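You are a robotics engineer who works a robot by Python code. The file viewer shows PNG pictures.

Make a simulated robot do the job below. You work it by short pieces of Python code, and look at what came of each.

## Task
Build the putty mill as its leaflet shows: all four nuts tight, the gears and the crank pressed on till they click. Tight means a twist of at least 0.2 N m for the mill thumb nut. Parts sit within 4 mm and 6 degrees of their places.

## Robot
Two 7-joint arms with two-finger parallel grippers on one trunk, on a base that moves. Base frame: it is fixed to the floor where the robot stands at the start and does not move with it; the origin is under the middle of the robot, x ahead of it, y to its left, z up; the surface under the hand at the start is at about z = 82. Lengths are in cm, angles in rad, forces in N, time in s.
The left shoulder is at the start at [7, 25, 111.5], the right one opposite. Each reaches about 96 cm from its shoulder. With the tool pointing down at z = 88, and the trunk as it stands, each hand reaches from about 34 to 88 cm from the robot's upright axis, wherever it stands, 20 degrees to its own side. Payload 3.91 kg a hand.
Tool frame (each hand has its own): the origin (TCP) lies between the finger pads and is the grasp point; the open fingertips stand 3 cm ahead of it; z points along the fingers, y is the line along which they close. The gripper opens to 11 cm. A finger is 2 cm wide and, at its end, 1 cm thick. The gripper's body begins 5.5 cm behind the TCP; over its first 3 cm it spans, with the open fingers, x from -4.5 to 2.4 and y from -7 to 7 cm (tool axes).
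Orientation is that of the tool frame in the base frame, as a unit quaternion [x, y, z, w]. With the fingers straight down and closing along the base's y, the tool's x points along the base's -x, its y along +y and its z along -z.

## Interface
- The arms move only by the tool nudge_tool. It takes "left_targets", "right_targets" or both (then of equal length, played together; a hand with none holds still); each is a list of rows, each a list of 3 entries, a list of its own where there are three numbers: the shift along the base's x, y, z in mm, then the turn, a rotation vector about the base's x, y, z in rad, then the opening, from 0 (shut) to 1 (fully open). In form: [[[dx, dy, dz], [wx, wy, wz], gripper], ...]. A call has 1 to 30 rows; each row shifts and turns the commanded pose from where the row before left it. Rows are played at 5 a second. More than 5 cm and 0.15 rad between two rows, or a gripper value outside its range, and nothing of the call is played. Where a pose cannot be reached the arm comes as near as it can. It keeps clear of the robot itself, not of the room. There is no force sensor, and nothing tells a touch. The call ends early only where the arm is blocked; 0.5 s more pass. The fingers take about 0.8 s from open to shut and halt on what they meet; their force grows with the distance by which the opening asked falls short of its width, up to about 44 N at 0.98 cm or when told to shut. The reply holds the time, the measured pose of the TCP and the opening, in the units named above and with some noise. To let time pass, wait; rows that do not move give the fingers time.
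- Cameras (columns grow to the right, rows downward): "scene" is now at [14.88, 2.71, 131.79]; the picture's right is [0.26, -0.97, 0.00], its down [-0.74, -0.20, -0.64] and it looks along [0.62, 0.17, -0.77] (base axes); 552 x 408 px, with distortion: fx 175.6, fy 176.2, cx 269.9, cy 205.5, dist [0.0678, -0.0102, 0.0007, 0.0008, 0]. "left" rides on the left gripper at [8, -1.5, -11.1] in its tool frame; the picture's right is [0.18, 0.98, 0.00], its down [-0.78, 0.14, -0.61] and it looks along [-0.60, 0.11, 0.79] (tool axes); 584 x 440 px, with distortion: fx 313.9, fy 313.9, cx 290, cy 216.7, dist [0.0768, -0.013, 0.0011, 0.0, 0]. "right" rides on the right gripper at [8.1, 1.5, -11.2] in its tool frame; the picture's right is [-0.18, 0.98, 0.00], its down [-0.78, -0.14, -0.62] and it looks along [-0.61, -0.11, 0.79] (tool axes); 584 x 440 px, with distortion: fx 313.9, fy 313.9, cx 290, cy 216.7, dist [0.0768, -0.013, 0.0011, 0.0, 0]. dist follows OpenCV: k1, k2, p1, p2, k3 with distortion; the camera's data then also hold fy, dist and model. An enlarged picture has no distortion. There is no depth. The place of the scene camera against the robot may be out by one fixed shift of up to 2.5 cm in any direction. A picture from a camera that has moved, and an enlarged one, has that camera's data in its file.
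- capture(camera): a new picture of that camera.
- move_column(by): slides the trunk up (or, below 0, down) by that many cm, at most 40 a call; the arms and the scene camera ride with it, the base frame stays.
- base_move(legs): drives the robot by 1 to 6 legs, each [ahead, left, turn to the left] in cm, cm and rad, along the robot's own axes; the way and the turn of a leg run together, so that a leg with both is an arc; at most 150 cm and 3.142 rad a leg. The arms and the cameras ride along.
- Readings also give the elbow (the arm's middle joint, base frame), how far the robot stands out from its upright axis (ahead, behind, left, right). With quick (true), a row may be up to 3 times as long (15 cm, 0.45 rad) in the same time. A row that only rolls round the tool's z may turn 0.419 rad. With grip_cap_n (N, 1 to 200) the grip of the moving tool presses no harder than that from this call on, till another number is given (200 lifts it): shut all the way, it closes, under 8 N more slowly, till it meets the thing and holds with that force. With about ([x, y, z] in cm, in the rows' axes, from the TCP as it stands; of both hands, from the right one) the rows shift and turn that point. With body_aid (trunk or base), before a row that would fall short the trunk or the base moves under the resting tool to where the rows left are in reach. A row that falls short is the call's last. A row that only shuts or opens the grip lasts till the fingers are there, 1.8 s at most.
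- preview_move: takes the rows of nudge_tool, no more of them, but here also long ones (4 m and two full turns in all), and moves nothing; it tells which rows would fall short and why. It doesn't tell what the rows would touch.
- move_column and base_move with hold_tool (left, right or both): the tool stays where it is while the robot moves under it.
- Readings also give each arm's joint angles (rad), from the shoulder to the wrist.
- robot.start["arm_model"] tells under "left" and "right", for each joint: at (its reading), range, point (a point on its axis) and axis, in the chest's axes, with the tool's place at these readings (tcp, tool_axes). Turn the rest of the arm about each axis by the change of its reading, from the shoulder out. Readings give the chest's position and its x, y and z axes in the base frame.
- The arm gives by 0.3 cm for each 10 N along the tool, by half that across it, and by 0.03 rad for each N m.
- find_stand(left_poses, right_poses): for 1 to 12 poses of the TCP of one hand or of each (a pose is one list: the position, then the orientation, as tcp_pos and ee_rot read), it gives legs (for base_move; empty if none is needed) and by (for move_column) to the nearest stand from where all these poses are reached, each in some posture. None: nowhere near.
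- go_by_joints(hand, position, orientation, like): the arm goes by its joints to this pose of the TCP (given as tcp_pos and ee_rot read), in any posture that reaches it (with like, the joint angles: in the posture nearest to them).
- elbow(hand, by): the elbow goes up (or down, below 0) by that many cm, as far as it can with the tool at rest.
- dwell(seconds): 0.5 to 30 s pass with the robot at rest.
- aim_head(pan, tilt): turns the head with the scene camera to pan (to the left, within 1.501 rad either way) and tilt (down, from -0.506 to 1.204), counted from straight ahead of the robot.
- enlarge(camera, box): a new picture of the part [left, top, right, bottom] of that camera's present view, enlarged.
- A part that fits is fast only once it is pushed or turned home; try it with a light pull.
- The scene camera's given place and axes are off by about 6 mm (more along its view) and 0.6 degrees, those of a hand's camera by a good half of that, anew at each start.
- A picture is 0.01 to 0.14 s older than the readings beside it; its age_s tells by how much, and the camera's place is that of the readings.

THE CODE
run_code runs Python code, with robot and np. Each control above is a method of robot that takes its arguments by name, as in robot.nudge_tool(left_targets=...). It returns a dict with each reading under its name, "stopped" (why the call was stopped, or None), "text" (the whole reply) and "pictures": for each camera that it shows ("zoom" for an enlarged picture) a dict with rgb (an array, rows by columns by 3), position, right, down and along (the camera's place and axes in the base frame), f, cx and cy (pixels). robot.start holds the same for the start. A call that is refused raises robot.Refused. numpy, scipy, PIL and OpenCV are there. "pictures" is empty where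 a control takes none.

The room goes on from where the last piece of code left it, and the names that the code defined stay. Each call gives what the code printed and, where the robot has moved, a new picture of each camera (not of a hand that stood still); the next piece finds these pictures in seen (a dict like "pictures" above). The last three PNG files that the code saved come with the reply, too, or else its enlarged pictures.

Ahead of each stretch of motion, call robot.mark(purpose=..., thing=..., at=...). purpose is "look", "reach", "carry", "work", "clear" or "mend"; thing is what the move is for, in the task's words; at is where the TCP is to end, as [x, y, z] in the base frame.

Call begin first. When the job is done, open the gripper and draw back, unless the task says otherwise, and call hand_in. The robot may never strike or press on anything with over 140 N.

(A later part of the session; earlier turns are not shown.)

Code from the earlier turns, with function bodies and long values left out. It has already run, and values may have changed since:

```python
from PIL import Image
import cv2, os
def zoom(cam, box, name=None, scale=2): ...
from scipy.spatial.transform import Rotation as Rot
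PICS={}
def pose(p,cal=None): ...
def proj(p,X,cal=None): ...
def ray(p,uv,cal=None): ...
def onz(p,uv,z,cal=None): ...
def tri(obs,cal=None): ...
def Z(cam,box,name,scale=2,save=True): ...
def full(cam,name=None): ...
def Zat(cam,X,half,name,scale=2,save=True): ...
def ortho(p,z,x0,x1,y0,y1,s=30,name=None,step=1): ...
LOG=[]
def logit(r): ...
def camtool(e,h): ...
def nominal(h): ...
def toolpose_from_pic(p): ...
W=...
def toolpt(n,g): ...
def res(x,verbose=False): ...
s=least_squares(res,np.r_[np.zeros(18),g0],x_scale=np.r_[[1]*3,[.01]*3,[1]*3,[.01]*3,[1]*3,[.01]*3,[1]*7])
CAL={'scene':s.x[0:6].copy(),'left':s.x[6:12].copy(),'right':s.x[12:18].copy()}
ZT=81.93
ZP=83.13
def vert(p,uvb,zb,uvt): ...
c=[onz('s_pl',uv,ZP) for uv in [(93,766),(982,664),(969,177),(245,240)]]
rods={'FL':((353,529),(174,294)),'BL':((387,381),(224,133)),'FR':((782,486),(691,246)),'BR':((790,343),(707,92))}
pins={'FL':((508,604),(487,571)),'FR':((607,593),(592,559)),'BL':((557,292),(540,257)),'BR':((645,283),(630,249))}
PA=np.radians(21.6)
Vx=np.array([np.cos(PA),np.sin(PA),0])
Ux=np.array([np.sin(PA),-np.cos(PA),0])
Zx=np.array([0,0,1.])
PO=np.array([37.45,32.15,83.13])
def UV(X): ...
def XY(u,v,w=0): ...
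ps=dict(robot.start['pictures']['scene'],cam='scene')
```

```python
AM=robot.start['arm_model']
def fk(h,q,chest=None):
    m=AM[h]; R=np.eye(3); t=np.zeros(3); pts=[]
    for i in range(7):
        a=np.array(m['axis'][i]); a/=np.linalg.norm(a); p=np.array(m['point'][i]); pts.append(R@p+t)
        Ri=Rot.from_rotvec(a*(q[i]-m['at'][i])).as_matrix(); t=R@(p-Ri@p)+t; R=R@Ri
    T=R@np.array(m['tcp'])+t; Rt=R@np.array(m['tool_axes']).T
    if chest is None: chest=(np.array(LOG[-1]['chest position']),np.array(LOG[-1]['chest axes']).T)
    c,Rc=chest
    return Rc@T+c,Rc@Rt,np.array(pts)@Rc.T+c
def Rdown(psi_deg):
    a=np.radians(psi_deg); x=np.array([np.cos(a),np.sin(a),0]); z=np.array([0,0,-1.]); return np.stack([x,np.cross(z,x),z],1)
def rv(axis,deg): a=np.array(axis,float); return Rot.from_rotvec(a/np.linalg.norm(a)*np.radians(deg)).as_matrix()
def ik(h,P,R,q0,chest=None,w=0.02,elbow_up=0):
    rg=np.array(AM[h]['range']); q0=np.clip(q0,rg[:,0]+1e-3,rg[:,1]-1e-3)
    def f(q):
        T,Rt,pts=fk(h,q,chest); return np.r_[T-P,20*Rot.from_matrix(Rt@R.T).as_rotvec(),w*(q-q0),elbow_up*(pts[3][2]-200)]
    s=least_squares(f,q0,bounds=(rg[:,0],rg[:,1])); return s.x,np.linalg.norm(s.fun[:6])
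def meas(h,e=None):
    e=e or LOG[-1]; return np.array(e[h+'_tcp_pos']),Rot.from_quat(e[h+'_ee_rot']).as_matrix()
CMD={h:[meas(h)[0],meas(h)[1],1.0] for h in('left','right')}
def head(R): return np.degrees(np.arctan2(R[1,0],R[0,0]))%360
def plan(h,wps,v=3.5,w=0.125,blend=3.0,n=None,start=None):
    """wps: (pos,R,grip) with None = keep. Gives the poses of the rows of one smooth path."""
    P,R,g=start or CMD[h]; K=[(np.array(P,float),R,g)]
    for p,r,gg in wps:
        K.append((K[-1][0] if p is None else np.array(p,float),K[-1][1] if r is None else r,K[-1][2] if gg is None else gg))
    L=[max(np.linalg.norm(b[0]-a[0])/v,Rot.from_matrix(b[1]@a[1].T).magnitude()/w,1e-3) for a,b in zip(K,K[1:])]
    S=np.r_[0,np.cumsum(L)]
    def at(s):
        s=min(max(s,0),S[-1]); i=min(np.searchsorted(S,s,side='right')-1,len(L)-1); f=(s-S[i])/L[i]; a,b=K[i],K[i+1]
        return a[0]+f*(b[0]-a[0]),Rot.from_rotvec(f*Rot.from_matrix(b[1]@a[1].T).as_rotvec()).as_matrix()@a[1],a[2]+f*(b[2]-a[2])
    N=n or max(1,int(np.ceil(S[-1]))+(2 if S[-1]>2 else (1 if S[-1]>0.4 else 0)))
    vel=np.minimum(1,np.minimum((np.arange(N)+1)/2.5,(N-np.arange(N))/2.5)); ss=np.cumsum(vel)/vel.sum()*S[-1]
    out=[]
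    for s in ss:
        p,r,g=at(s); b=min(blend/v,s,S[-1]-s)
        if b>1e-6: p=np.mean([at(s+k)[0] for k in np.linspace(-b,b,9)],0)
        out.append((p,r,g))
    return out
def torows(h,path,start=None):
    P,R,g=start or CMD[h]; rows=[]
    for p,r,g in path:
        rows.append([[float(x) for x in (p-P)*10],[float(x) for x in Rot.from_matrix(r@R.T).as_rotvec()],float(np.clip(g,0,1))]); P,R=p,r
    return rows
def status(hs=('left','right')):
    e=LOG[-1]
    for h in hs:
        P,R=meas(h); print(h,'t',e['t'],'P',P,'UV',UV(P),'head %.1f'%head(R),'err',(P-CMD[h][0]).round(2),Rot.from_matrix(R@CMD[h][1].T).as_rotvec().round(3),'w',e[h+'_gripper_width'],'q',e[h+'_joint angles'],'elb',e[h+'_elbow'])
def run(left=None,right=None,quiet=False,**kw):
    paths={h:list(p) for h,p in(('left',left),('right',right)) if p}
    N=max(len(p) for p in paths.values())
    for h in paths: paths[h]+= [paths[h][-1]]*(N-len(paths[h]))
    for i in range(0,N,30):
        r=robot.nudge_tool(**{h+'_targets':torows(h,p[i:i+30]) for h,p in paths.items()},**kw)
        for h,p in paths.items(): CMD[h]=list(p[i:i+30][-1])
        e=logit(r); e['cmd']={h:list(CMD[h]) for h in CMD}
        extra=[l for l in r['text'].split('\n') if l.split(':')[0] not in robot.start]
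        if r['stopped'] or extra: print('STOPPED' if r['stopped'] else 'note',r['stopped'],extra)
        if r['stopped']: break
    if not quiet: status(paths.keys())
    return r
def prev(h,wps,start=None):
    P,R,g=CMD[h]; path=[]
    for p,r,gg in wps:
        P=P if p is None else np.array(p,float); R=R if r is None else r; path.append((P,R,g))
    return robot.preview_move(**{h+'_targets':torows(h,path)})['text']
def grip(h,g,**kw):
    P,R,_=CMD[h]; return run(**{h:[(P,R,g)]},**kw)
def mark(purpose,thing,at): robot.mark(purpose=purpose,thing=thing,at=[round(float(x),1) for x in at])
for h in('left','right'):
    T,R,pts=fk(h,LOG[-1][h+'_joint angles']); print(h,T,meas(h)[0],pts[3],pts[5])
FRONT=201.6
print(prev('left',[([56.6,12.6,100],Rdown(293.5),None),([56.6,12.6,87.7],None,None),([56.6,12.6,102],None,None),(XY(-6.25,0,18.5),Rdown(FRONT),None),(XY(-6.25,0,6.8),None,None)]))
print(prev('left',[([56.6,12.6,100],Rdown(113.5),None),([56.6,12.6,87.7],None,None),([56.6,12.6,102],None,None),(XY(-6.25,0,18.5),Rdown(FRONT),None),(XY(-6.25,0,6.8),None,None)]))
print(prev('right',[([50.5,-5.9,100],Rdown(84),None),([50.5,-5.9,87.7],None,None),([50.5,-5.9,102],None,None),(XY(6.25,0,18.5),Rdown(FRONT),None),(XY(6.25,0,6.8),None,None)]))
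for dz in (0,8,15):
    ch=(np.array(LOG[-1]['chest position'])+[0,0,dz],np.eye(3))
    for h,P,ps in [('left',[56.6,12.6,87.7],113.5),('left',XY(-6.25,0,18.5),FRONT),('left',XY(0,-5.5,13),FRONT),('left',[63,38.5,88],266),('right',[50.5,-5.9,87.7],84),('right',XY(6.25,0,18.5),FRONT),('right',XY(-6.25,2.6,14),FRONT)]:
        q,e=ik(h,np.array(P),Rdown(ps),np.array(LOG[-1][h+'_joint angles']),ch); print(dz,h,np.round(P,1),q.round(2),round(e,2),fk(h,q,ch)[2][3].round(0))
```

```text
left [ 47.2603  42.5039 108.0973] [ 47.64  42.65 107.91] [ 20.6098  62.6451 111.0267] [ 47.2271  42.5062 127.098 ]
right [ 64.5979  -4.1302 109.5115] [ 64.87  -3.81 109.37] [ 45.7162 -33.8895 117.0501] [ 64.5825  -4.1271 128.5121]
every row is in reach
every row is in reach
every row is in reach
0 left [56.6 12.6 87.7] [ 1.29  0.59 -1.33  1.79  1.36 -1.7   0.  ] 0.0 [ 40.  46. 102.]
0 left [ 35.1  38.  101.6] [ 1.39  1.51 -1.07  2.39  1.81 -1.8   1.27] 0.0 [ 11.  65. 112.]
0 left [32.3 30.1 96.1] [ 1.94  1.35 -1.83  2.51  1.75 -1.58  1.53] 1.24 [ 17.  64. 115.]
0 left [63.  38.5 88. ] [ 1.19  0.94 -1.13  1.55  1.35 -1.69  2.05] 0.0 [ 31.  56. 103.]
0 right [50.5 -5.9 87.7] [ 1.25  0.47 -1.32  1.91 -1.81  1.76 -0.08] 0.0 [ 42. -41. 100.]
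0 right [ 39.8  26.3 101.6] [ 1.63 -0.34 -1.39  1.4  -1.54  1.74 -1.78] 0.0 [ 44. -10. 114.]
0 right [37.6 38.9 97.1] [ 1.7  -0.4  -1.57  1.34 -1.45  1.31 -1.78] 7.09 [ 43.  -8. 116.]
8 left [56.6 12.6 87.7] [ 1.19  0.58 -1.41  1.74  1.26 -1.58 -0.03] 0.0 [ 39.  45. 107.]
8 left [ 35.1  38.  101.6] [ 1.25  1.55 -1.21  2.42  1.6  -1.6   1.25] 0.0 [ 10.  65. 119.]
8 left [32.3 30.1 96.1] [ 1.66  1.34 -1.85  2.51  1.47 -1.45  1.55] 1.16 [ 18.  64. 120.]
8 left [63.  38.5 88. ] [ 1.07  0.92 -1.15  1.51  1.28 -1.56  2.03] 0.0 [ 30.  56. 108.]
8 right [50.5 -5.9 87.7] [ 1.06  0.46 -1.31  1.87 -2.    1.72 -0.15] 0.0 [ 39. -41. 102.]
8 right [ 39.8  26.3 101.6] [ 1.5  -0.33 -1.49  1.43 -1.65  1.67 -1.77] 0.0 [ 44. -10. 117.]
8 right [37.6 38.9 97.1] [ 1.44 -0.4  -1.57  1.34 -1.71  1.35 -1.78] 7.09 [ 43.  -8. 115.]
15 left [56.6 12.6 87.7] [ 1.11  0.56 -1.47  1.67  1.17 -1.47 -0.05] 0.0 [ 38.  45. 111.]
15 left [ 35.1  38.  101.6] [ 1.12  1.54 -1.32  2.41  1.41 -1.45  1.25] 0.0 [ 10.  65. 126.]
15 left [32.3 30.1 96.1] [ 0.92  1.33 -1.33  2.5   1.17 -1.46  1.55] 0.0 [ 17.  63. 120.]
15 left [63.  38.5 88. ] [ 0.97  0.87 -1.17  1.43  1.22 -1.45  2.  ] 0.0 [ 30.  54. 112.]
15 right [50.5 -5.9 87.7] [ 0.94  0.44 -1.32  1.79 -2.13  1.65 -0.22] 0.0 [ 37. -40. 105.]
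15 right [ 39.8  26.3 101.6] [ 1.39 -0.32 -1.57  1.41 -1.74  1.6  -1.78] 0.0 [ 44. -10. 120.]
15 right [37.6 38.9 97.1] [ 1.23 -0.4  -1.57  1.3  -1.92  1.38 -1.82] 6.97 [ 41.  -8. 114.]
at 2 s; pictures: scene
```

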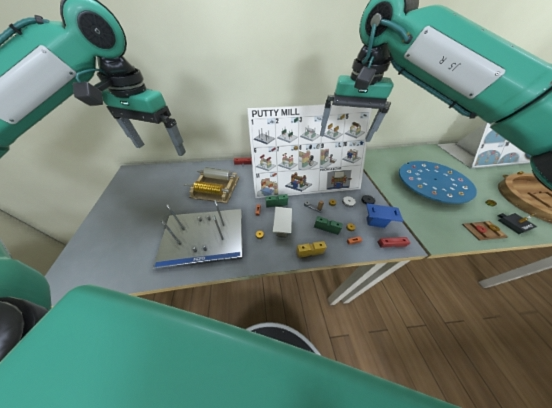

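```python
print([UV(onz('b',uv,0)) for uv in [(0,310),(325,500)]])
for th,dx,dy in [(21.6,0,0),(15,0,0)]:
  Rb=rv([0,0,1],th)
  for dz in (0,8):
    ch=(np.array([0.5+dx,0.1+dy,111.37+dz]),Rb)
    for h,P,ps in [('left',[56.6,12.6,87.7],113.5),('left',XY(-6.25,0,18.5),FRONT),('left',XY(0,-5.5,13),FRONT),('left',[63,38.5,88],266),('left',XY(13.4,37.7,3),110),('right',[50.5,-5.9,87.7],84),('right',XY(6.25,0,18.5),FRONT),('right',XY(-6.25,2.6,14),FRONT),('right',XY(0,-5.5,13),FRONT)]:
        q,e=ik(h,np.array(P),Rdown(ps),np.array(LOG[-1][h+'_joint angles']),ch); print(th,dz,h,UV(P),q.round(2),round(e,2),UV(fk(h,q,ch)[2][3]).round(0))
```

```text
[array([-215.42,  110.4 ,  -83.13]), array([-129.43,   58.35,  -83.13])]
21.6 0 left [25.23 10.61  4.57] [ 1.36  0.08 -1.43  1.43  1.35 -1.66 -0.21] 0.0 [-10.  -0.  21.]
21.6 0 left [-6.25 -0.   18.5 ] [ 1.42  0.89 -1.12  2.14  1.67 -1.9   1.24] 0.0 [-39. -13.  25.]
21.6 0 left [-0.  -5.5 13. ] [ 1.32  0.78 -1.18  2.3   1.58 -1.85  1.49] 0.0 [-35. -10.  22.]
21.6 0 left [ 3.5  26.09  4.87] [ 1.33  0.34 -1.25  1.14  1.26 -1.69  1.87] 0.0 [-20.  -2.  20.]
21.6 0 left [13.4 37.7  3. ] [ 1.48 -0.23 -1.47  0.1   1.44 -1.41 -1.27] 2.57 [ 2. -1. 25.]
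21.6 0 right [40.18 -1.87  4.57] [ 1.26  1.   -1.36  2.22 -1.73  1.63  0.11] 0.0 [ 74. -17.  22.]
21.6 0 right [ 6.25  0.   18.5 ] [ 1.6   0.08 -1.37  1.71 -1.51  1.77 -1.5 ] 0.0 [43.  0. 30.]
21.6 0 right [-6.25  2.6  14.  ] [ 1.56 -0.23 -1.43  1.3  -1.62  1.71 -1.62] 0.0 [30. -1. 28.]
21.6 0 right [-0.  -5.5 13. ] [ 1.52 -0.08 -1.43  1.71 -1.6   1.72 -1.36] 0.0 [36.  0. 27.]
21.6 8 left [25.23 10.61  4.57] [ 1.27  0.08 -1.5   1.38  1.27 -1.56 -0.24] 0.0 [-10.  -1.  25.]
21.6 8 left [-6.25 -0.   18.5 ] [ 1.26  0.92 -1.17  2.17  1.5  -1.8   1.21] 0.0 [-39. -15.  29.]
21.6 8 left [-0.  -5.5 13. ] [ 1.14  0.79 -1.24  2.29  1.36 -1.78  1.43] 0.0 [-36. -12.  25.]
21.6 8 left [ 3.5  26.09  4.87] [ 1.23  0.32 -1.27  1.09  1.2  -1.58  1.84] 0.0 [-19.  -3.  24.]
21.6 8 left [13.4 37.7  3. ] [ 1.37 -0.22 -1.37  0.1   1.31 -1.29 -1.27] 3.34 [ 2. -2. 29.]
21.6 8 right [40.18 -1.87  4.57] [ 1.05  0.97 -1.34  2.16 -1.92  1.56  0.07] 0.0 [ 73. -18.  25.]
21.6 8 right [ 6.25  0.   18.5 ] [ 1.47  0.09 -1.44  1.73 -1.65  1.71 -1.51] 0.0 [43.  0. 33.]
21.6 8 right [-6.25  2.6  14.  ] [ 1.43 -0.22 -1.51  1.3  -1.72  1.62 -1.62] 0.0 [31. -1. 31.]
21.6 8 right [-0.  -5.5 13. ] [ 1.38 -0.07 -1.52  1.7  -1.75  1.66 -1.38] 0.0 [37. -0. 29.]
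15 0 left [25.23 10.61  4.57] [ 1.35  0.24 -1.4   1.55  1.35 -1.68 -0.14] 0.0 [-11.   2.  20.]
15 0 left [-6.25 -0.   18.5 ] [ 1.4   1.06 -1.09  2.22  1.71 -1.89  1.27] 0.0 [-39. -12.  26.]
15 0 left [-0.  -5.5 13. ] [ 1.31  0.93 -1.15  2.38  1.61 -1.82  1.54] 0.0 [-36.  -9.  23.]
15 0 left [ 3.5  26.09  4.87] [ 1.29  0.52 -1.2   1.29  1.27 -1.71  1.94] 0.0 [-22.  -0.  19.]
15 0 left [13.4 37.7  3. ] [ 1.47 -0.11 -1.3   0.1   1.28 -1.49 -1.27] 0.42 [ 3.  2. 25.]
15 0 right [40.18 -1.87  4.57] [ 1.24  0.83 -1.33  2.13 -1.76  1.69  0.06] 0.0 [ 73. -19.  20.]
15 0 right [ 6.25  0.   18.5 ] [ 1.61 -0.05 -1.37  1.61 -1.52  1.76 -1.59] 0.0 [43. -3. 30.]
15 0 right [-6.25  2.6  14.  ] [ 1.57 -0.37 -1.44  1.18 -1.62  1.69 -1.71] 0.0 [30. -4. 29.]
15 0 right [-0.  -5.5 13. ] [ 1.53 -0.2  -1.44  1.62 -1.6   1.71 -1.44] 0.0 [37. -3. 27.]
15 8 left [25.23 10.61  4.57] [ 1.25  0.23 -1.47  1.5   1.26 -1.57 -0.17] 0.0 [-11.   1.  24.]
15 8 left [-6.25 -0.   18.5 ] [ 1.23  1.09 -1.15  2.25  1.53 -1.76  1.24] 0.0 [-40. -14.  31.]
15 8 left [-0.  -5.5 13. ] [ 1.11  0.94 -1.21  2.38  1.37 -1.75  1.48] 0.0 [-36. -11.  26.]
15 8 left [ 3.5  26.09  4.87] [ 1.18  0.5  -1.22  1.24  1.2  -1.6   1.91] 0.0 [-21.  -1.  23.]
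15 8 left [13.4 37.7  3. ] [ 1.37 -0.11 -1.4   0.1   1.36 -1.36 -1.27] 1.2 [ 3.  1. 29.]
15 8 right [40.18 -1.87  4.57] [ 1.03  0.8  -1.29  2.08 -1.95  1.64  0.  ] 0.0 [ 72. -21.  22.]
15 8 right [ 6.25  0.   18.5 ] [ 1.48 -0.04 -1.46  1.64 -1.65  1.7  -1.59] 0.0 [43. -3. 33.]
15 8 right [-6.25  2.6  14.  ] [ 1.44 -0.36 -1.53  1.19 -1.71  1.61 -1.71] 0.0 [30. -5. 32.]
15 8 right [-0.  -5.5 13. ] [ 1.39 -0.19 -1.54  1.62 -1.74  1.65 -1.46] 0.0 [37. -3. 30.]
at 2 s; pictures: none, as the robot has not moved
```

```python
def pose(p,cal=None):
    c=(cal or CAL)[p['cam']]
    R=np.stack([p['right'],p['down'],p['along']],1)
    U,_,Vt=np.linalg.svd(R); R=U@Vt
    t=np.array(p['position'],float)+R@c[:3]
    return R@Rot.from_rotvec(c[3:]).as_matrix(), t
Rs=pose(PICS['s_pl'],{'scene':np.zeros(6)})[0]; CAL['scene'][:3]=Rs.T@CAL['scene'][:3]; print(CAL)
mark('reach','green blocks',meas('right')[0])
r=robot.base_move(legs=[[0,0,0.377]],hold_tool='both'); logit(r); print(r['text']); status()
```

```text
{'scene': array([-2.169 ,  0.2245, -0.3869,  0.0103,  0.0149, -0.0006]), 'left': array([-0.1001,  0.0981, -0.8952, -0.0032,  0.0007,  0.0008]), 'right': array([ 0.1245, -0.2039, -0.3608,  0.0014,  0.0008, -0.0039])}
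t: 5.3
left_tcp_pos: [47.42, 42.71, 107.94]
left_ee_rot: [0.0, 1.0, 0.0, -0.001]
left_gripper_width: 11.03
left_joint angles: [1.557, 0.684, -1.127, 1.662, 1.599, -2.004, 0.604]
left_elbow: [18.13, 60.17, 111.63]
right_tcp_pos: [64.86, -3.79, 109.34]
right_ee_rot: [-0.004, 1.0, 0.0, -0.002]
right_gripper_width: 11.0
right_joint angles: [1.663, 0.822, -1.246, 1.684, -1.456, 1.951, -1.876]
right_elbow: [52.48, -36.13, 114.75]
trunk travel left (down, up): [-54.8, 39.2]
robot x, y, heading: [-0.21, -0.07, 0.376]
stands out: [65.6, 29.0, 57.3, 61.3]
chest position: [0.44, 0.21, 111.18]
chest axes: [[0.929, 0.37, -0.0042], [-0.37, 0.929, 0.0003], [0.004, 0.0013, 1.0]]
head pan, tilt: [0.262, 0.869]
left t 5.3 P [ 47.42  42.71 107.94] UV [-6.15 13.16 24.81] head 180.0 err [-0.22  0.06  0.03] [0.002 0.    0.002] w 11.03 q [1.557, 0.684, -1.127, 1.662, 1.599, -2.004, 0.604] elb [18.13, 60.17, 111.63]
right t 5.3 P [ 64.86  -3.79 109.34] UV [43.51 12.25 26.21] head 180.5 err [-0.01  0.02 -0.03] [0.002 0.002 0.006] w 11.0 q [1.663, 0.822, -1.246, 1.684, -1.456, 1.951, -1.876] elb [52.48, -36.13, 114.75]
at 5 s; pictures: scene
```

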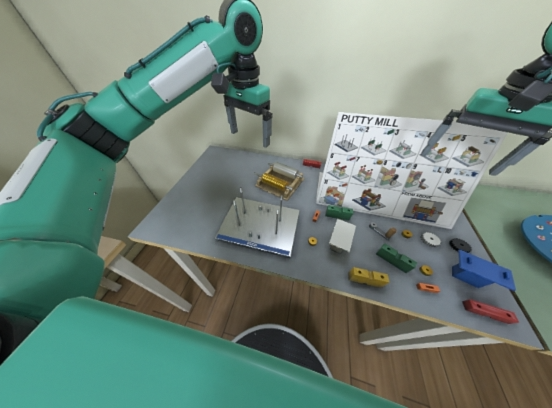

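```python
def circle(c,r,n=(0,0,1),k=32):
    n=np.array(n,float); n/=np.linalg.norm(n); a=np.cross(n,[1,0.1,0.05]); a/=np.linalg.norm(a); b=np.cross(n,a)
    t=np.linspace(0,2*np.pi,k+1); return np.array(c)+r*(np.outer(np.cos(t),a)+np.outer(np.sin(t),b))
def boxlines(c,R,h):
    S=np.array([[-1,-1],[1,-1],[1,1],[-1,1],[-1,-1]]); L=[]
    for z in(-1,1): L.append(np.array(c)+(np.c_[S,[z]*5]*h)@R.T)
    for s in S[:4]: L.append(np.array(c)+(np.array([[*s,-1],[*s,1]])*h)@R.T)
    return L
def platelines():
    L=[np.array([XY(u,v) for u,v in[(-12,-9),(12,-9),(12,9),(-12,9),(-12,-9)]])]
    for u in(-6.25,6.25):
        for v in(-2.6,2.6): L+=[circle(XY(u,v),.3),circle(XY(u,v,12),.2)]
    for u in(-1.4,1.4):
        for v in(-5.55,5.55): L+=[circle(XY(u,v),.4),circle(XY(u,v,1.95),.27)]
    return L
def over(pn,L,name=None,col=(255,0,0),pts=(),L2=()):
    p=PICS[pn]; im=p['rgb'].copy(); R,t=pose(p)
    for LL,cc in((L,col),(L2,(0,255,255))):
      for l in LL:
        if (((l-t)@R)[:,2]<0.5).any(): continue
        cv2.polylines(im,[np.round(proj(p,l)*16).astype(np.int32)],False,cc,1,cv2.LINE_AA,4)
    for X in pts:
        u,v=proj(p,X); cv2.drawMarker(im,(int(round(u)),int(round(v))),(255,0,255),cv2.MARKER_CROSS,9,1)
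    Image.fromarray(im).save((name or pn)+'.png')
Zat('scene',XY(0,0,3),15,'s2_pl',save=False); over('s2_pl',platelines())
Zat('scene',XY(30,2,2),16,'s2_m'); Z('scene',[0,130,276,334],'a')
```

```text
at 5 s; pictures: s2_pl.png, s2_m.png, a.png
```

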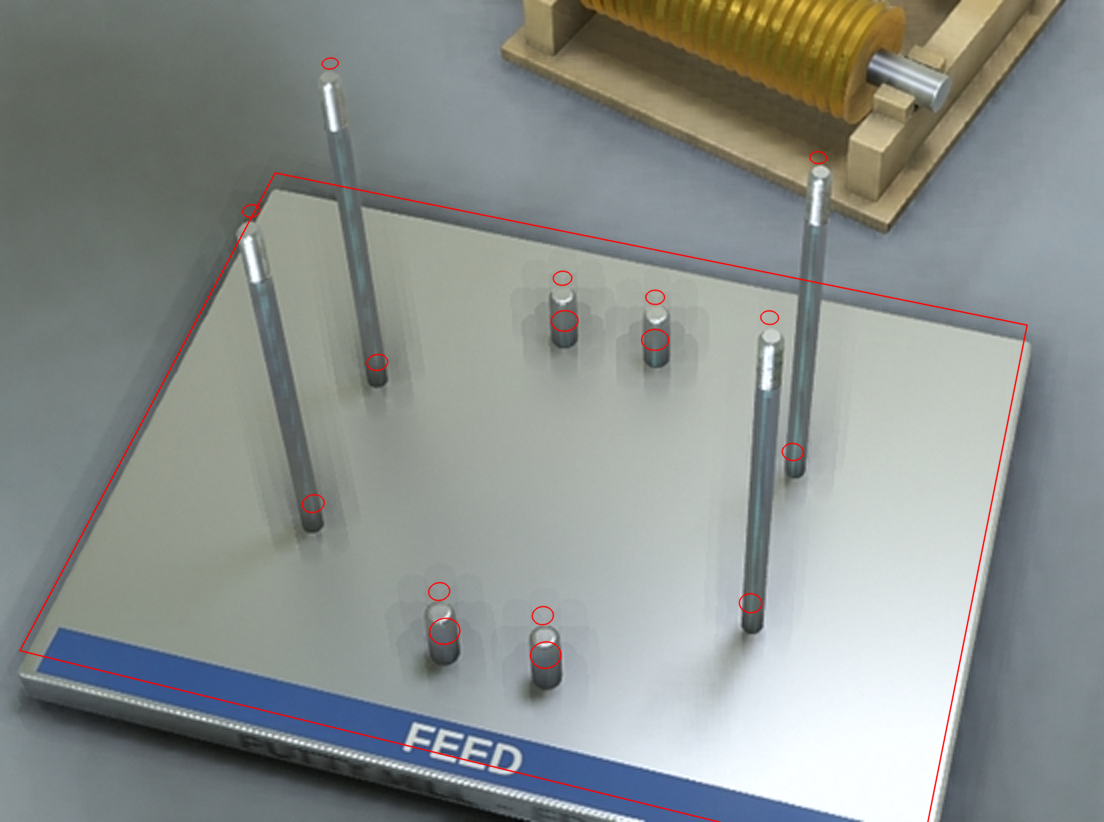

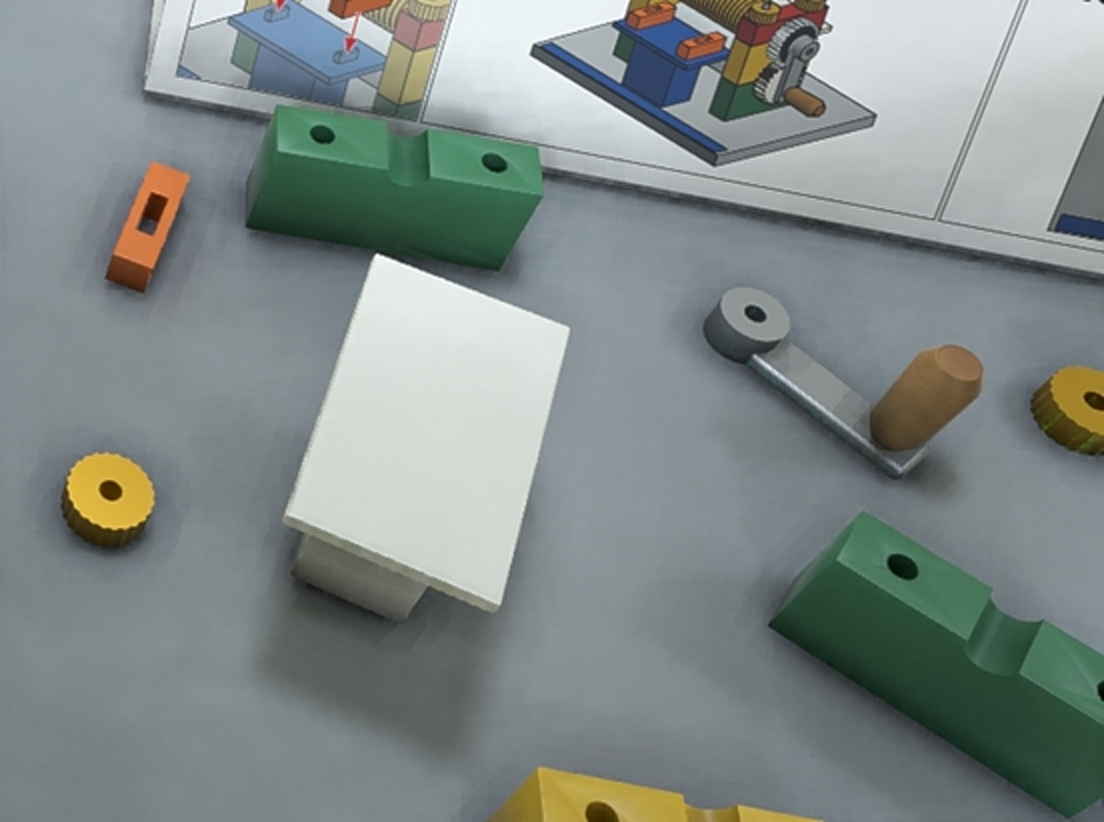

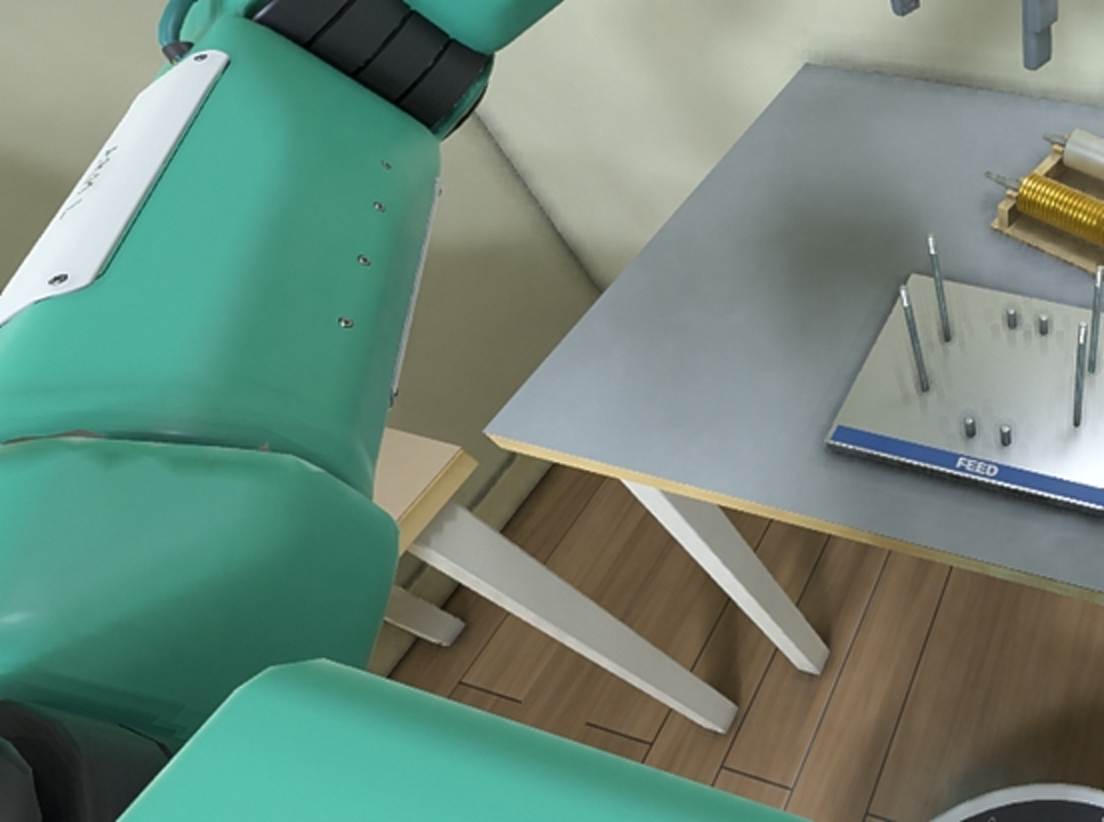

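```python
def pose(p,cal=None):
    c=(cal or CAL)[p['cam']]
    R=np.stack([p['right'],p['down'],p['along']],1)
    U,_,Vt=np.linalg.svd(R); R=U@Vt
    t=np.array(p['position'],float)+R@c[:3]
    if len(c)>6: t=t+c[6:9]
    R=R@Rot.from_rotvec(c[3:6]).as_matrix()
    if 'adj' in p and cal is None: t=t+p['adj'][:3]; R=Rot.from_rotvec(p['adj'][3:]).as_matrix()@R
    return R,t
CAL['scene']=np.r_[0,0,0,s.x[3:6],s.x[0:3]]
over('s2_pl',platelines())
print('left wall',[UV(onz('a',uv,0)) for uv in [(390,668),(555,468)]])
g1=np.array([56.615,12.605,85.75])
mark('reach','green block',[g1[0],g1[1],87.7])
run(left=plan('left',[([54,20,101],None,None),([g1[0],g1[1],94],Rdown(113.5),0.45)]) if False else plan('left',[([g1[0],g1[1],95],Rdown(113.5),0.45)]))
Z('left',[0,0,584,330],'l1',save=False); 
g1R=Rdown(113.5)
over('l1',boxlines(g1-[0,0,1.9],g1R,np.array([4,1,1.9]))+[circle(g1+k*g1R[:,0],.35) for k in(-2.6,2.6)])
```

```text
left wall [array([-101.97,  -27.32,  -83.13]), array([-100.65,   11.1 ,  -83.13])]
note None ["left joints allow a turn about the tool's z of: [2.793, -3.142]"]
left t 8.9 P [56.45 12.63 95.17] UV [25.14 10.48 12.04] head 113.6 err [-0.16  0.03  0.17] [ 0.001 -0.003  0.001] w 4.97 q [1.548, 0.091, -1.471, 1.459, 1.532, -1.665, -0.173] elb [33.6, 41.99, 110.92]
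at 9 s; pictures: scene, left, s2_pl.png, l1.png
```

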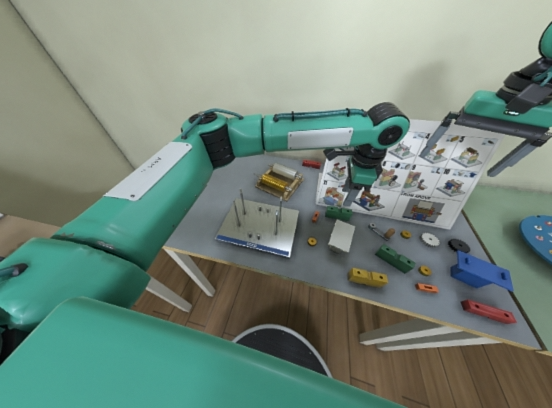

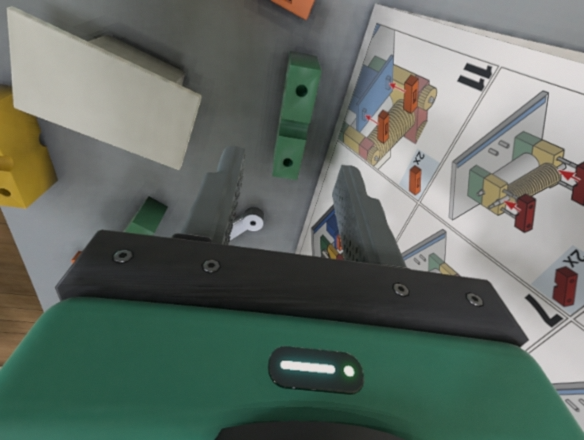

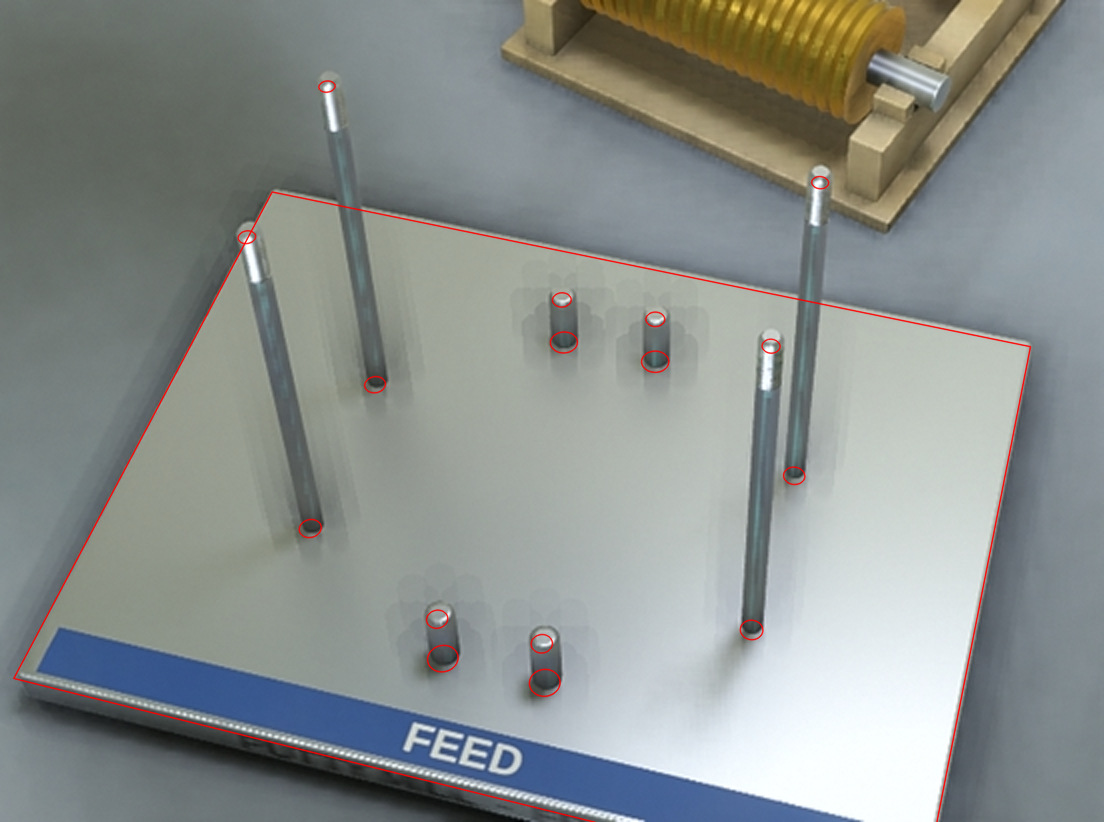

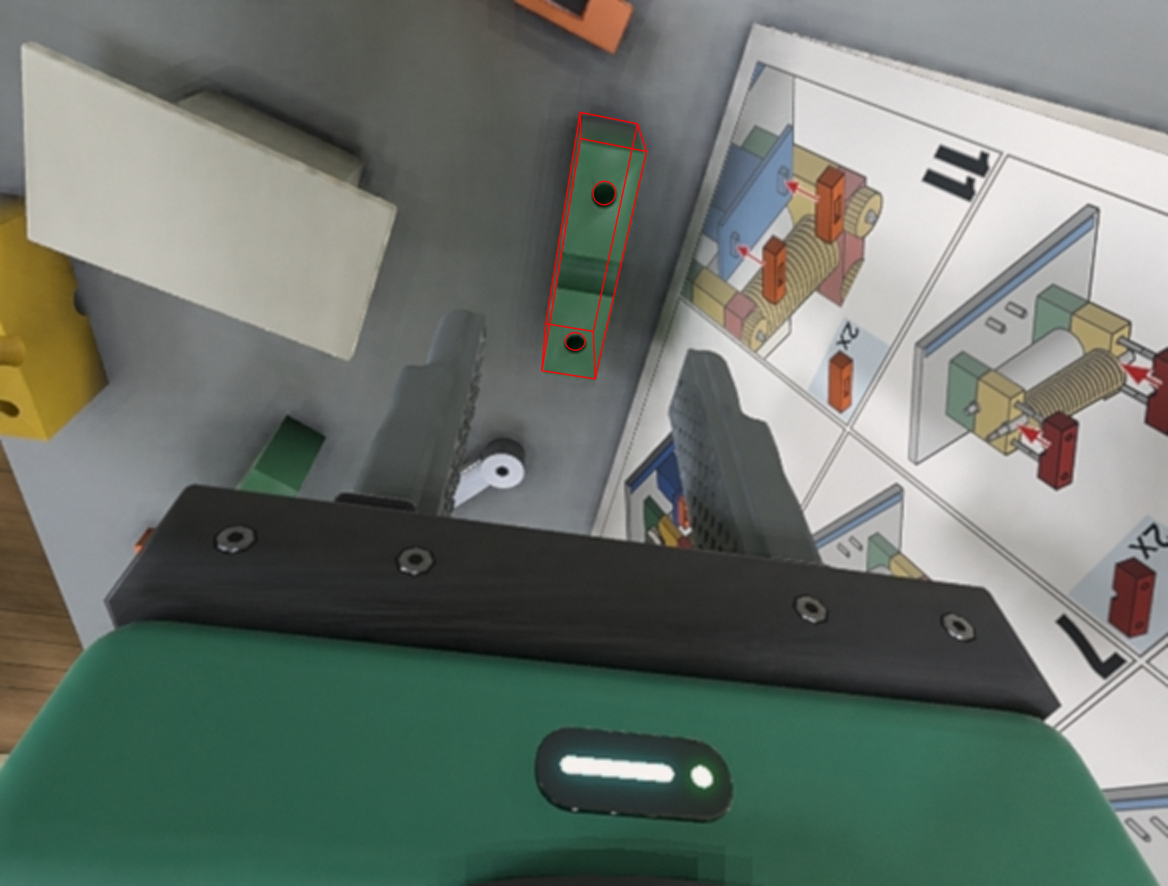

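```python
def sync(h):
    P,R=meas(h); CMD[h]=[P,R,CMD[h][2]]
sync('left')
run(left=plan('left',[([g1[0],g1[1],87.7],g1R,0.36)],v=2.5))
grip('left',0.0)
Z('left',[170,0,450,260],'l2',save=False)
over('l2',boxlines(g1-[0,0,1.9],g1R,np.array([4,1,1.9]))+[circle(g1+k*g1R[:,0],.35) for k in(-2.6,2.6)])
Zat('scene',g1+[0,0,2],9,'s3')
for e in LOG[-4:]: print(camtool(e,'left'))
```

```text
note None ["left joints allow a turn about the tool's z of: [2.793, -3.142]"]
left t 10.9 P [56.43 12.63 87.8 ] UV [25.14 10.46  4.67] head 113.6 err [-0.19  0.03  0.1 ] [-0.001  0.003  0.001] w 3.95 q [1.484, 0.094, -1.552, 1.449, 1.48, -1.569, -0.183] elb [33.56, 42.02, 107.41]
note None ["left joints allow a turn about the tool's z of: [2.793, -3.142]"]
left t 11.4 P [56.42 12.6  87.81] UV [25.16 10.44  4.68] head 113.6 err [-0.2  -0.01  0.11] [0.002 0.003 0.001] w 1.94 q [1.484, 0.093, -1.552, 1.449, 1.482, -1.571, -0.183] elb [33.79, 41.96, 107.24]
(array([  8.0123,  -1.44  , -11.154 ]), array([-0.5519, -0.4579,  1.3352]))
(array([  7.961 ,  -1.5011, -10.9988]), array([-0.5479, -0.4583,  1.338 ]))
(array([  8.0678,  -1.3026, -10.9718]), array([-0.5526, -0.4599,  1.3341]))
(array([  8.0891,  -1.3003, -10.9602]), array([-0.553 , -0.4618,  1.3334]))
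at 11 s; pictures: scene, left, l2.png, s3.png
```

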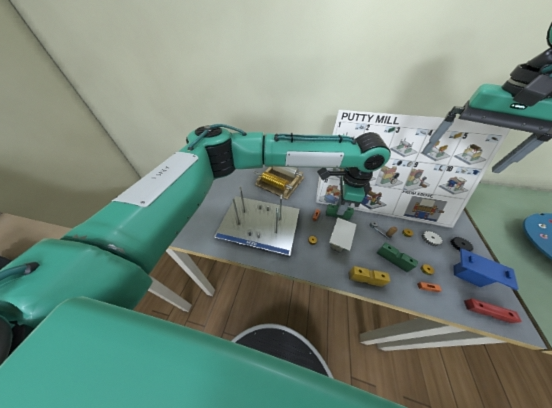

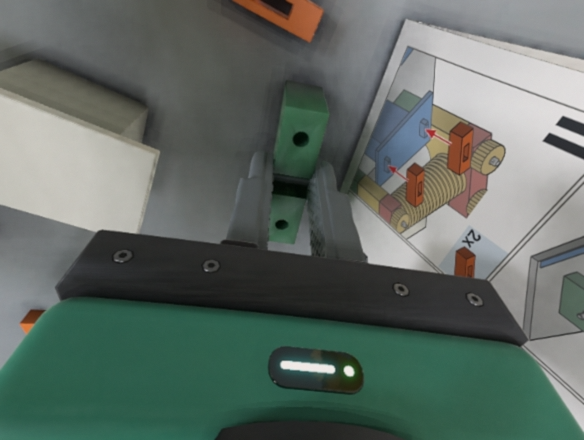

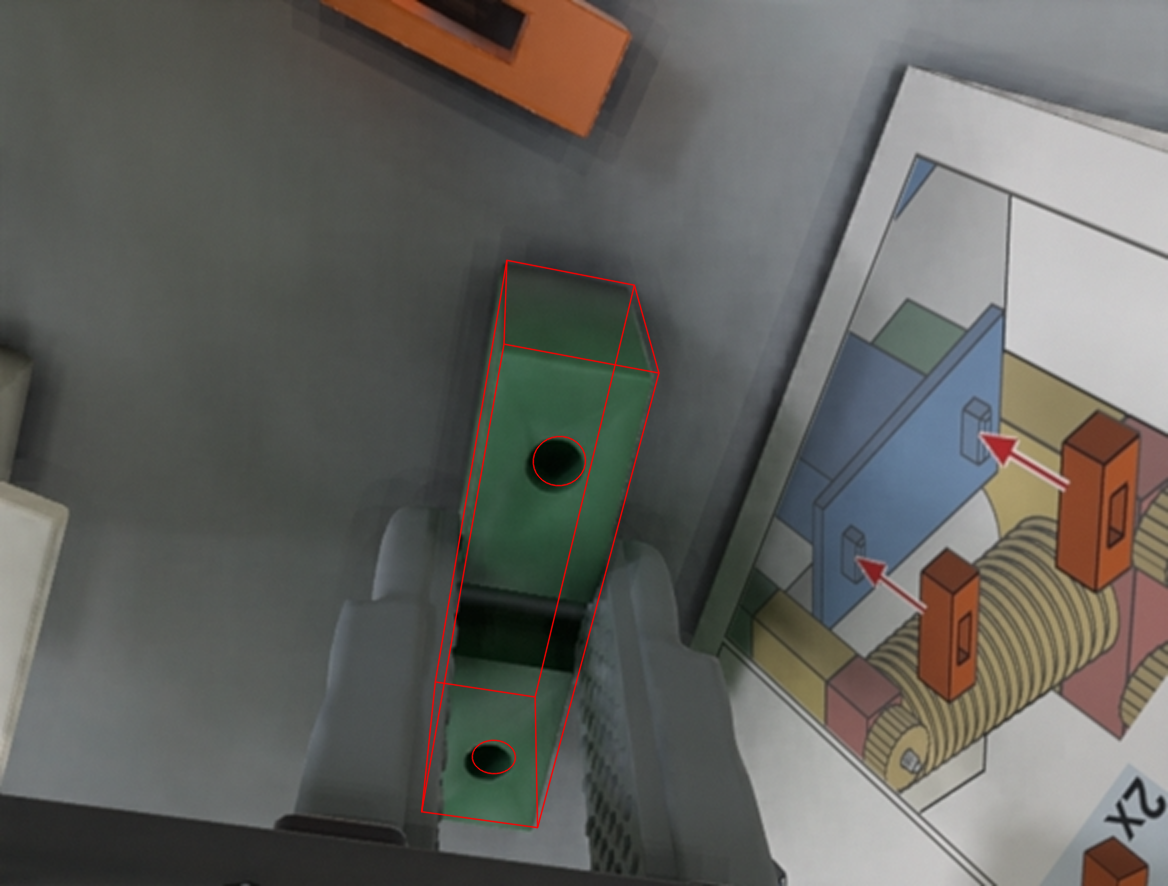

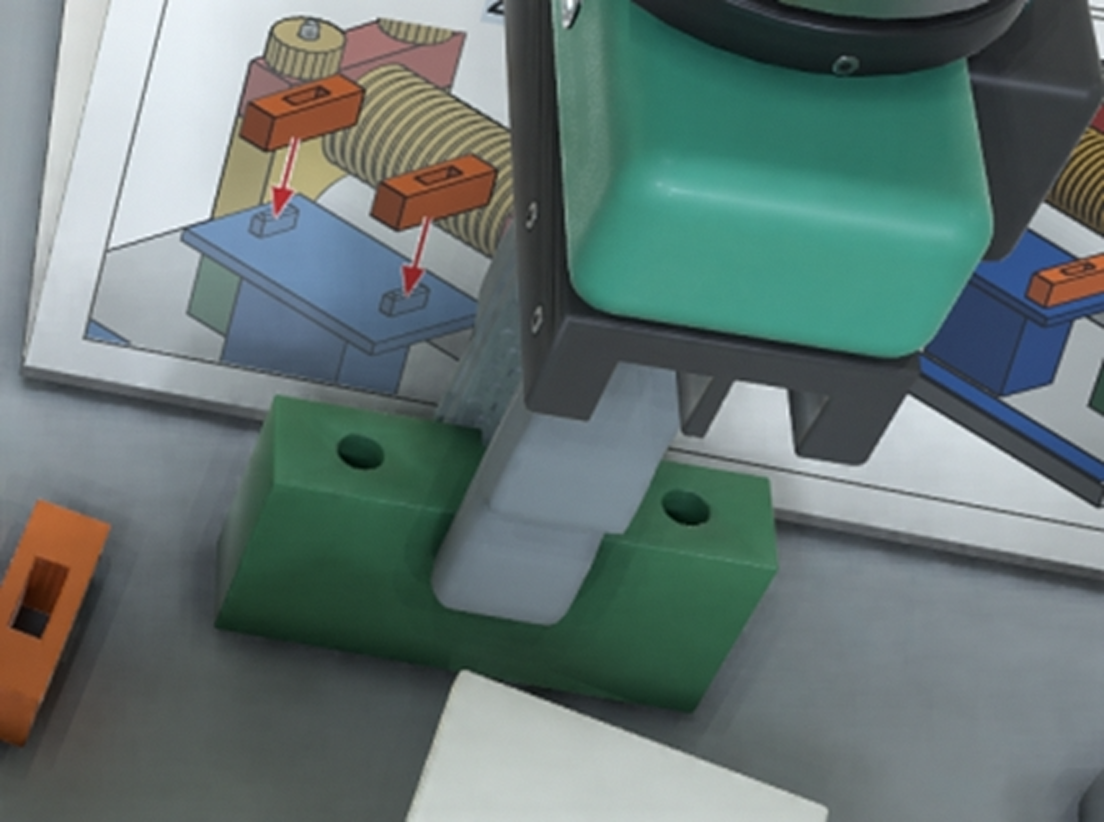

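```python
g2=np.array([50.505,-5.935,85.75]); g2R=Rdown(84.1)
sync('right')
mark('carry','green block',XY(-6.25,0,6.9))
pl=plan('left',[([g1[0],g1[1],97],None,None),(XY(14,6,20.5),Rdown(140),None),(XY(-3,1,20.5),Rdown(195),None),(XY(-6.25,0,18.9),Rdown(FRONT),None)])
pr=[tuple(CMD['right'])]*4+plan('right',[([g2[0],g2[1],95],g2R,0.45)])
print(len(pl),len(pr))
run(left=pl,right=pr)
Z('left',[130,0,490,250],'l3',save=False); over('l3',platelines())
Zat('scene',XY(-2,0,9),15,'s4',save=False); over('s4',platelines())
Z('right',[0,0,584,330],'r1',save=False)
def blocklines(c,R,hh):  # c centre of the top face, R with x along the block and z down
    return boxlines(c+R[:,2]*hh/2,R,np.array([4,1,hh/2]))+[circle(c+k*R[:,0]+j*R[:,2],.35,R[:,2]) for k in(-2.6,2.6) for j in(0,hh)]
over('r1',blocklines(g2,g2R,3.8))
```

```text
18 20
note None ["left joints allow a turn about the tool's z of: [4.189, -1.745]", "right joints allow a turn about the tool's z of: [2.793, -3.142]"]
left t 16.8 P [ 35.11  37.97 102.18] UV [-6.27 -0.03 19.05] head 201.7 err [-0.04  0.01  0.15] [0.    0.    0.001] w 1.97 q [1.649, 0.929, -1.379, 2.143, 1.749, -1.758, 1.234] elb [9.59, 63.76, 114.17]
right t 16.8 P [50.39 -5.97 95.16] UV [40.21 -2.   12.03] head 84.2 err [-0.12 -0.04  0.16] [-0.001  0.001  0.001] w 4.91 q [1.628, 1.021, -1.559, 2.236, -1.511, 1.602, 0.124] elb [49.08, -43.12, 113.25]
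at 17 s; pictures: scene, right, left, l3.png, s4.png, r1.png
```

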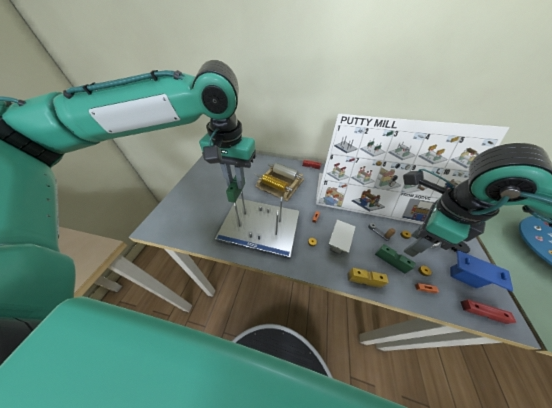

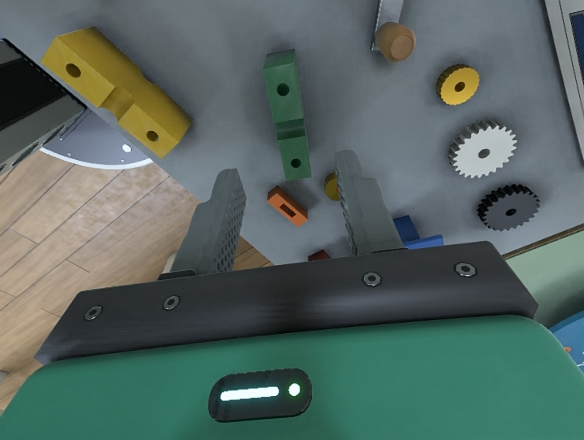

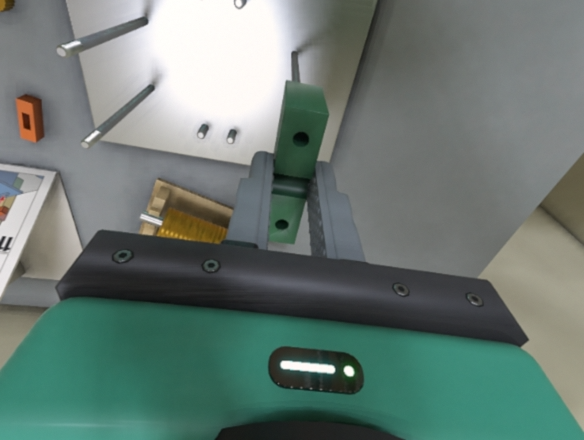

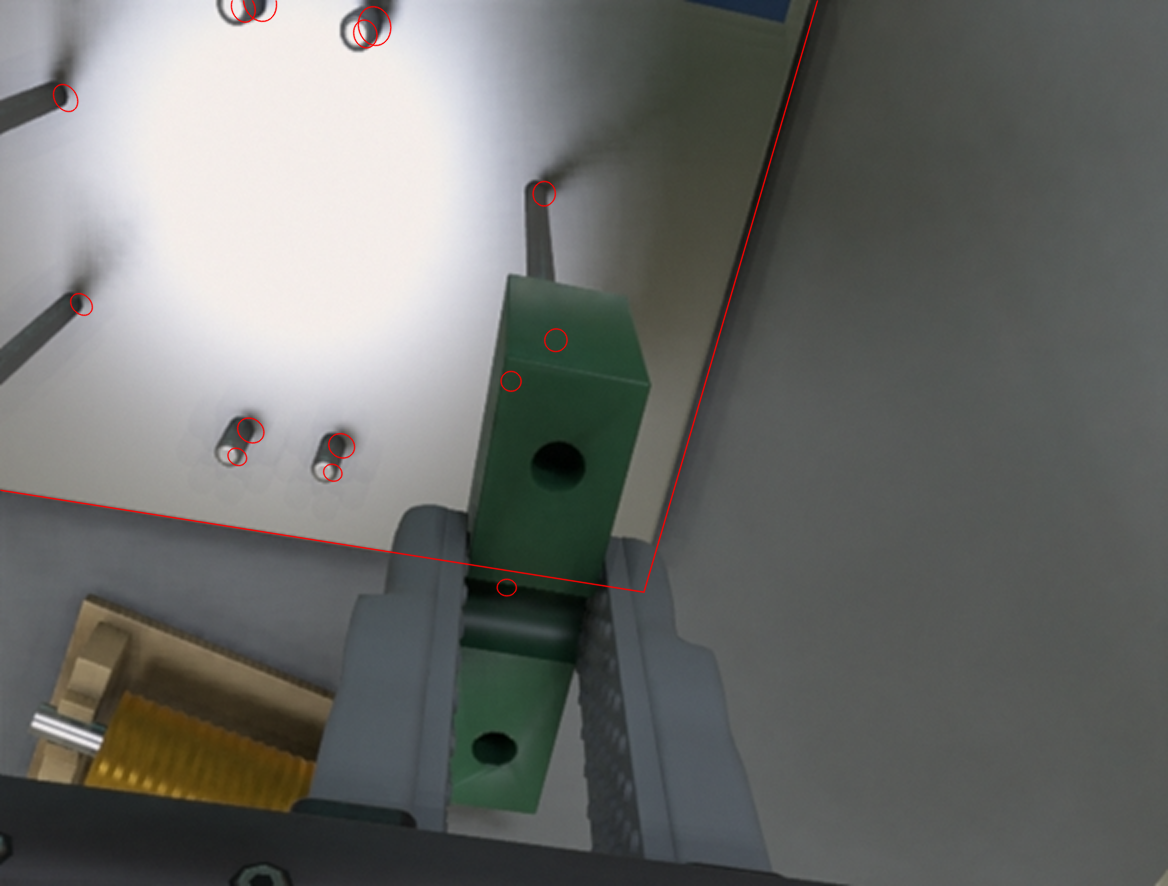

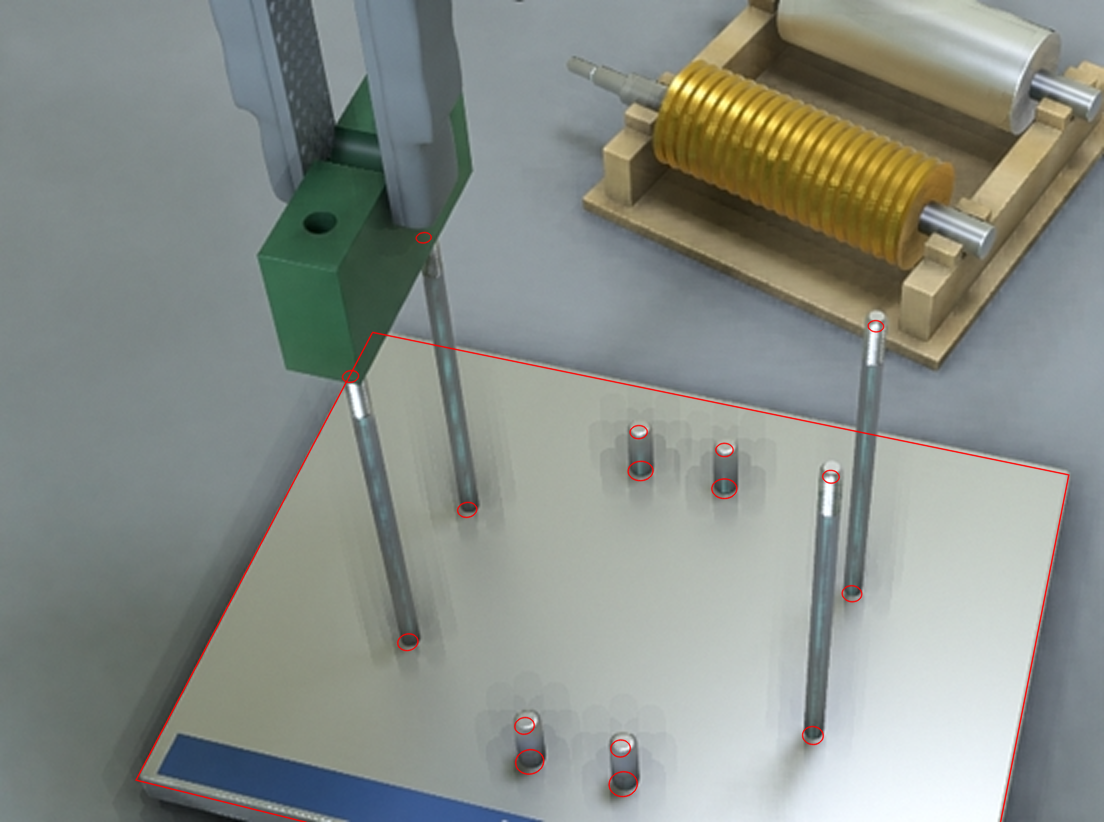

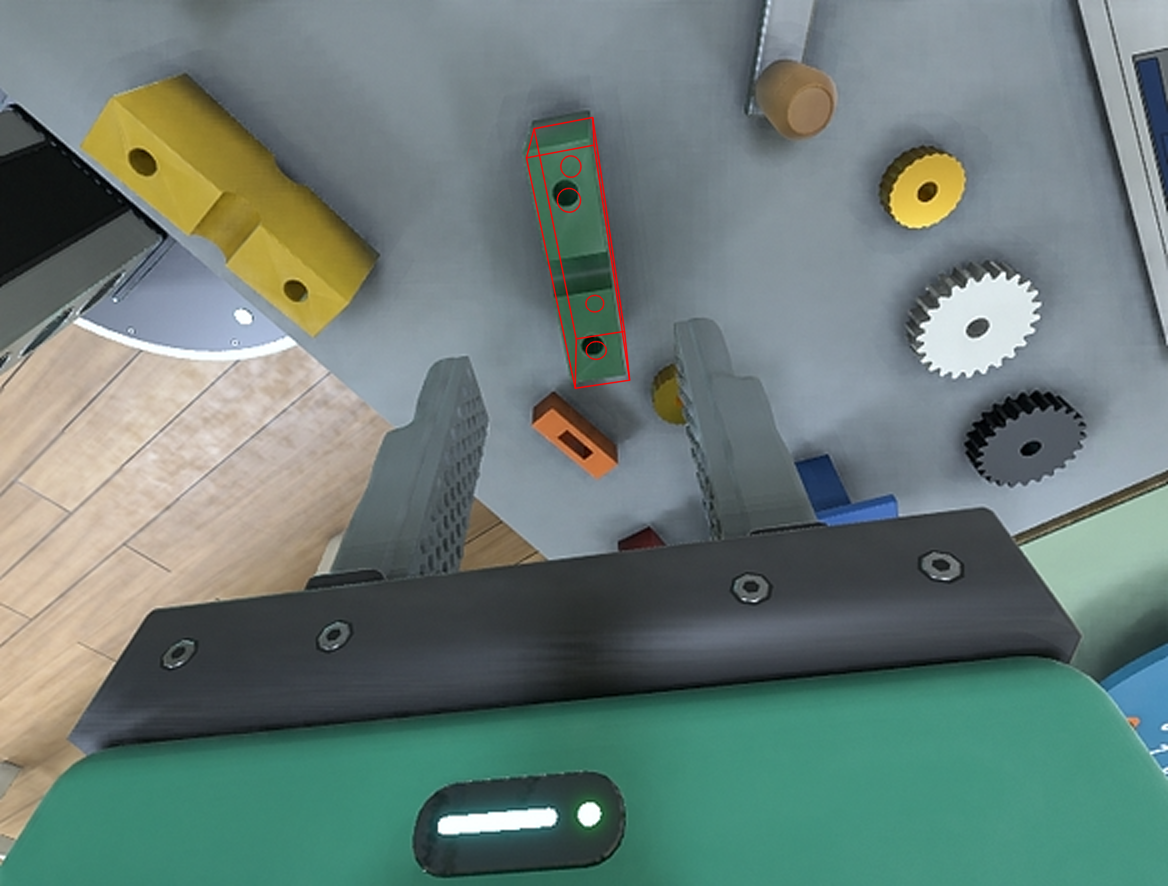

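```python
Z('left',[40,0,270,175],'l4'); Zat('scene',XY(-6.25,0,13),6,'s5'); Zat('scene',XY(3,0,5),10.5,'s6')
```

```text
at 17 s; pictures: l4.png, s5.png, s6.png
```

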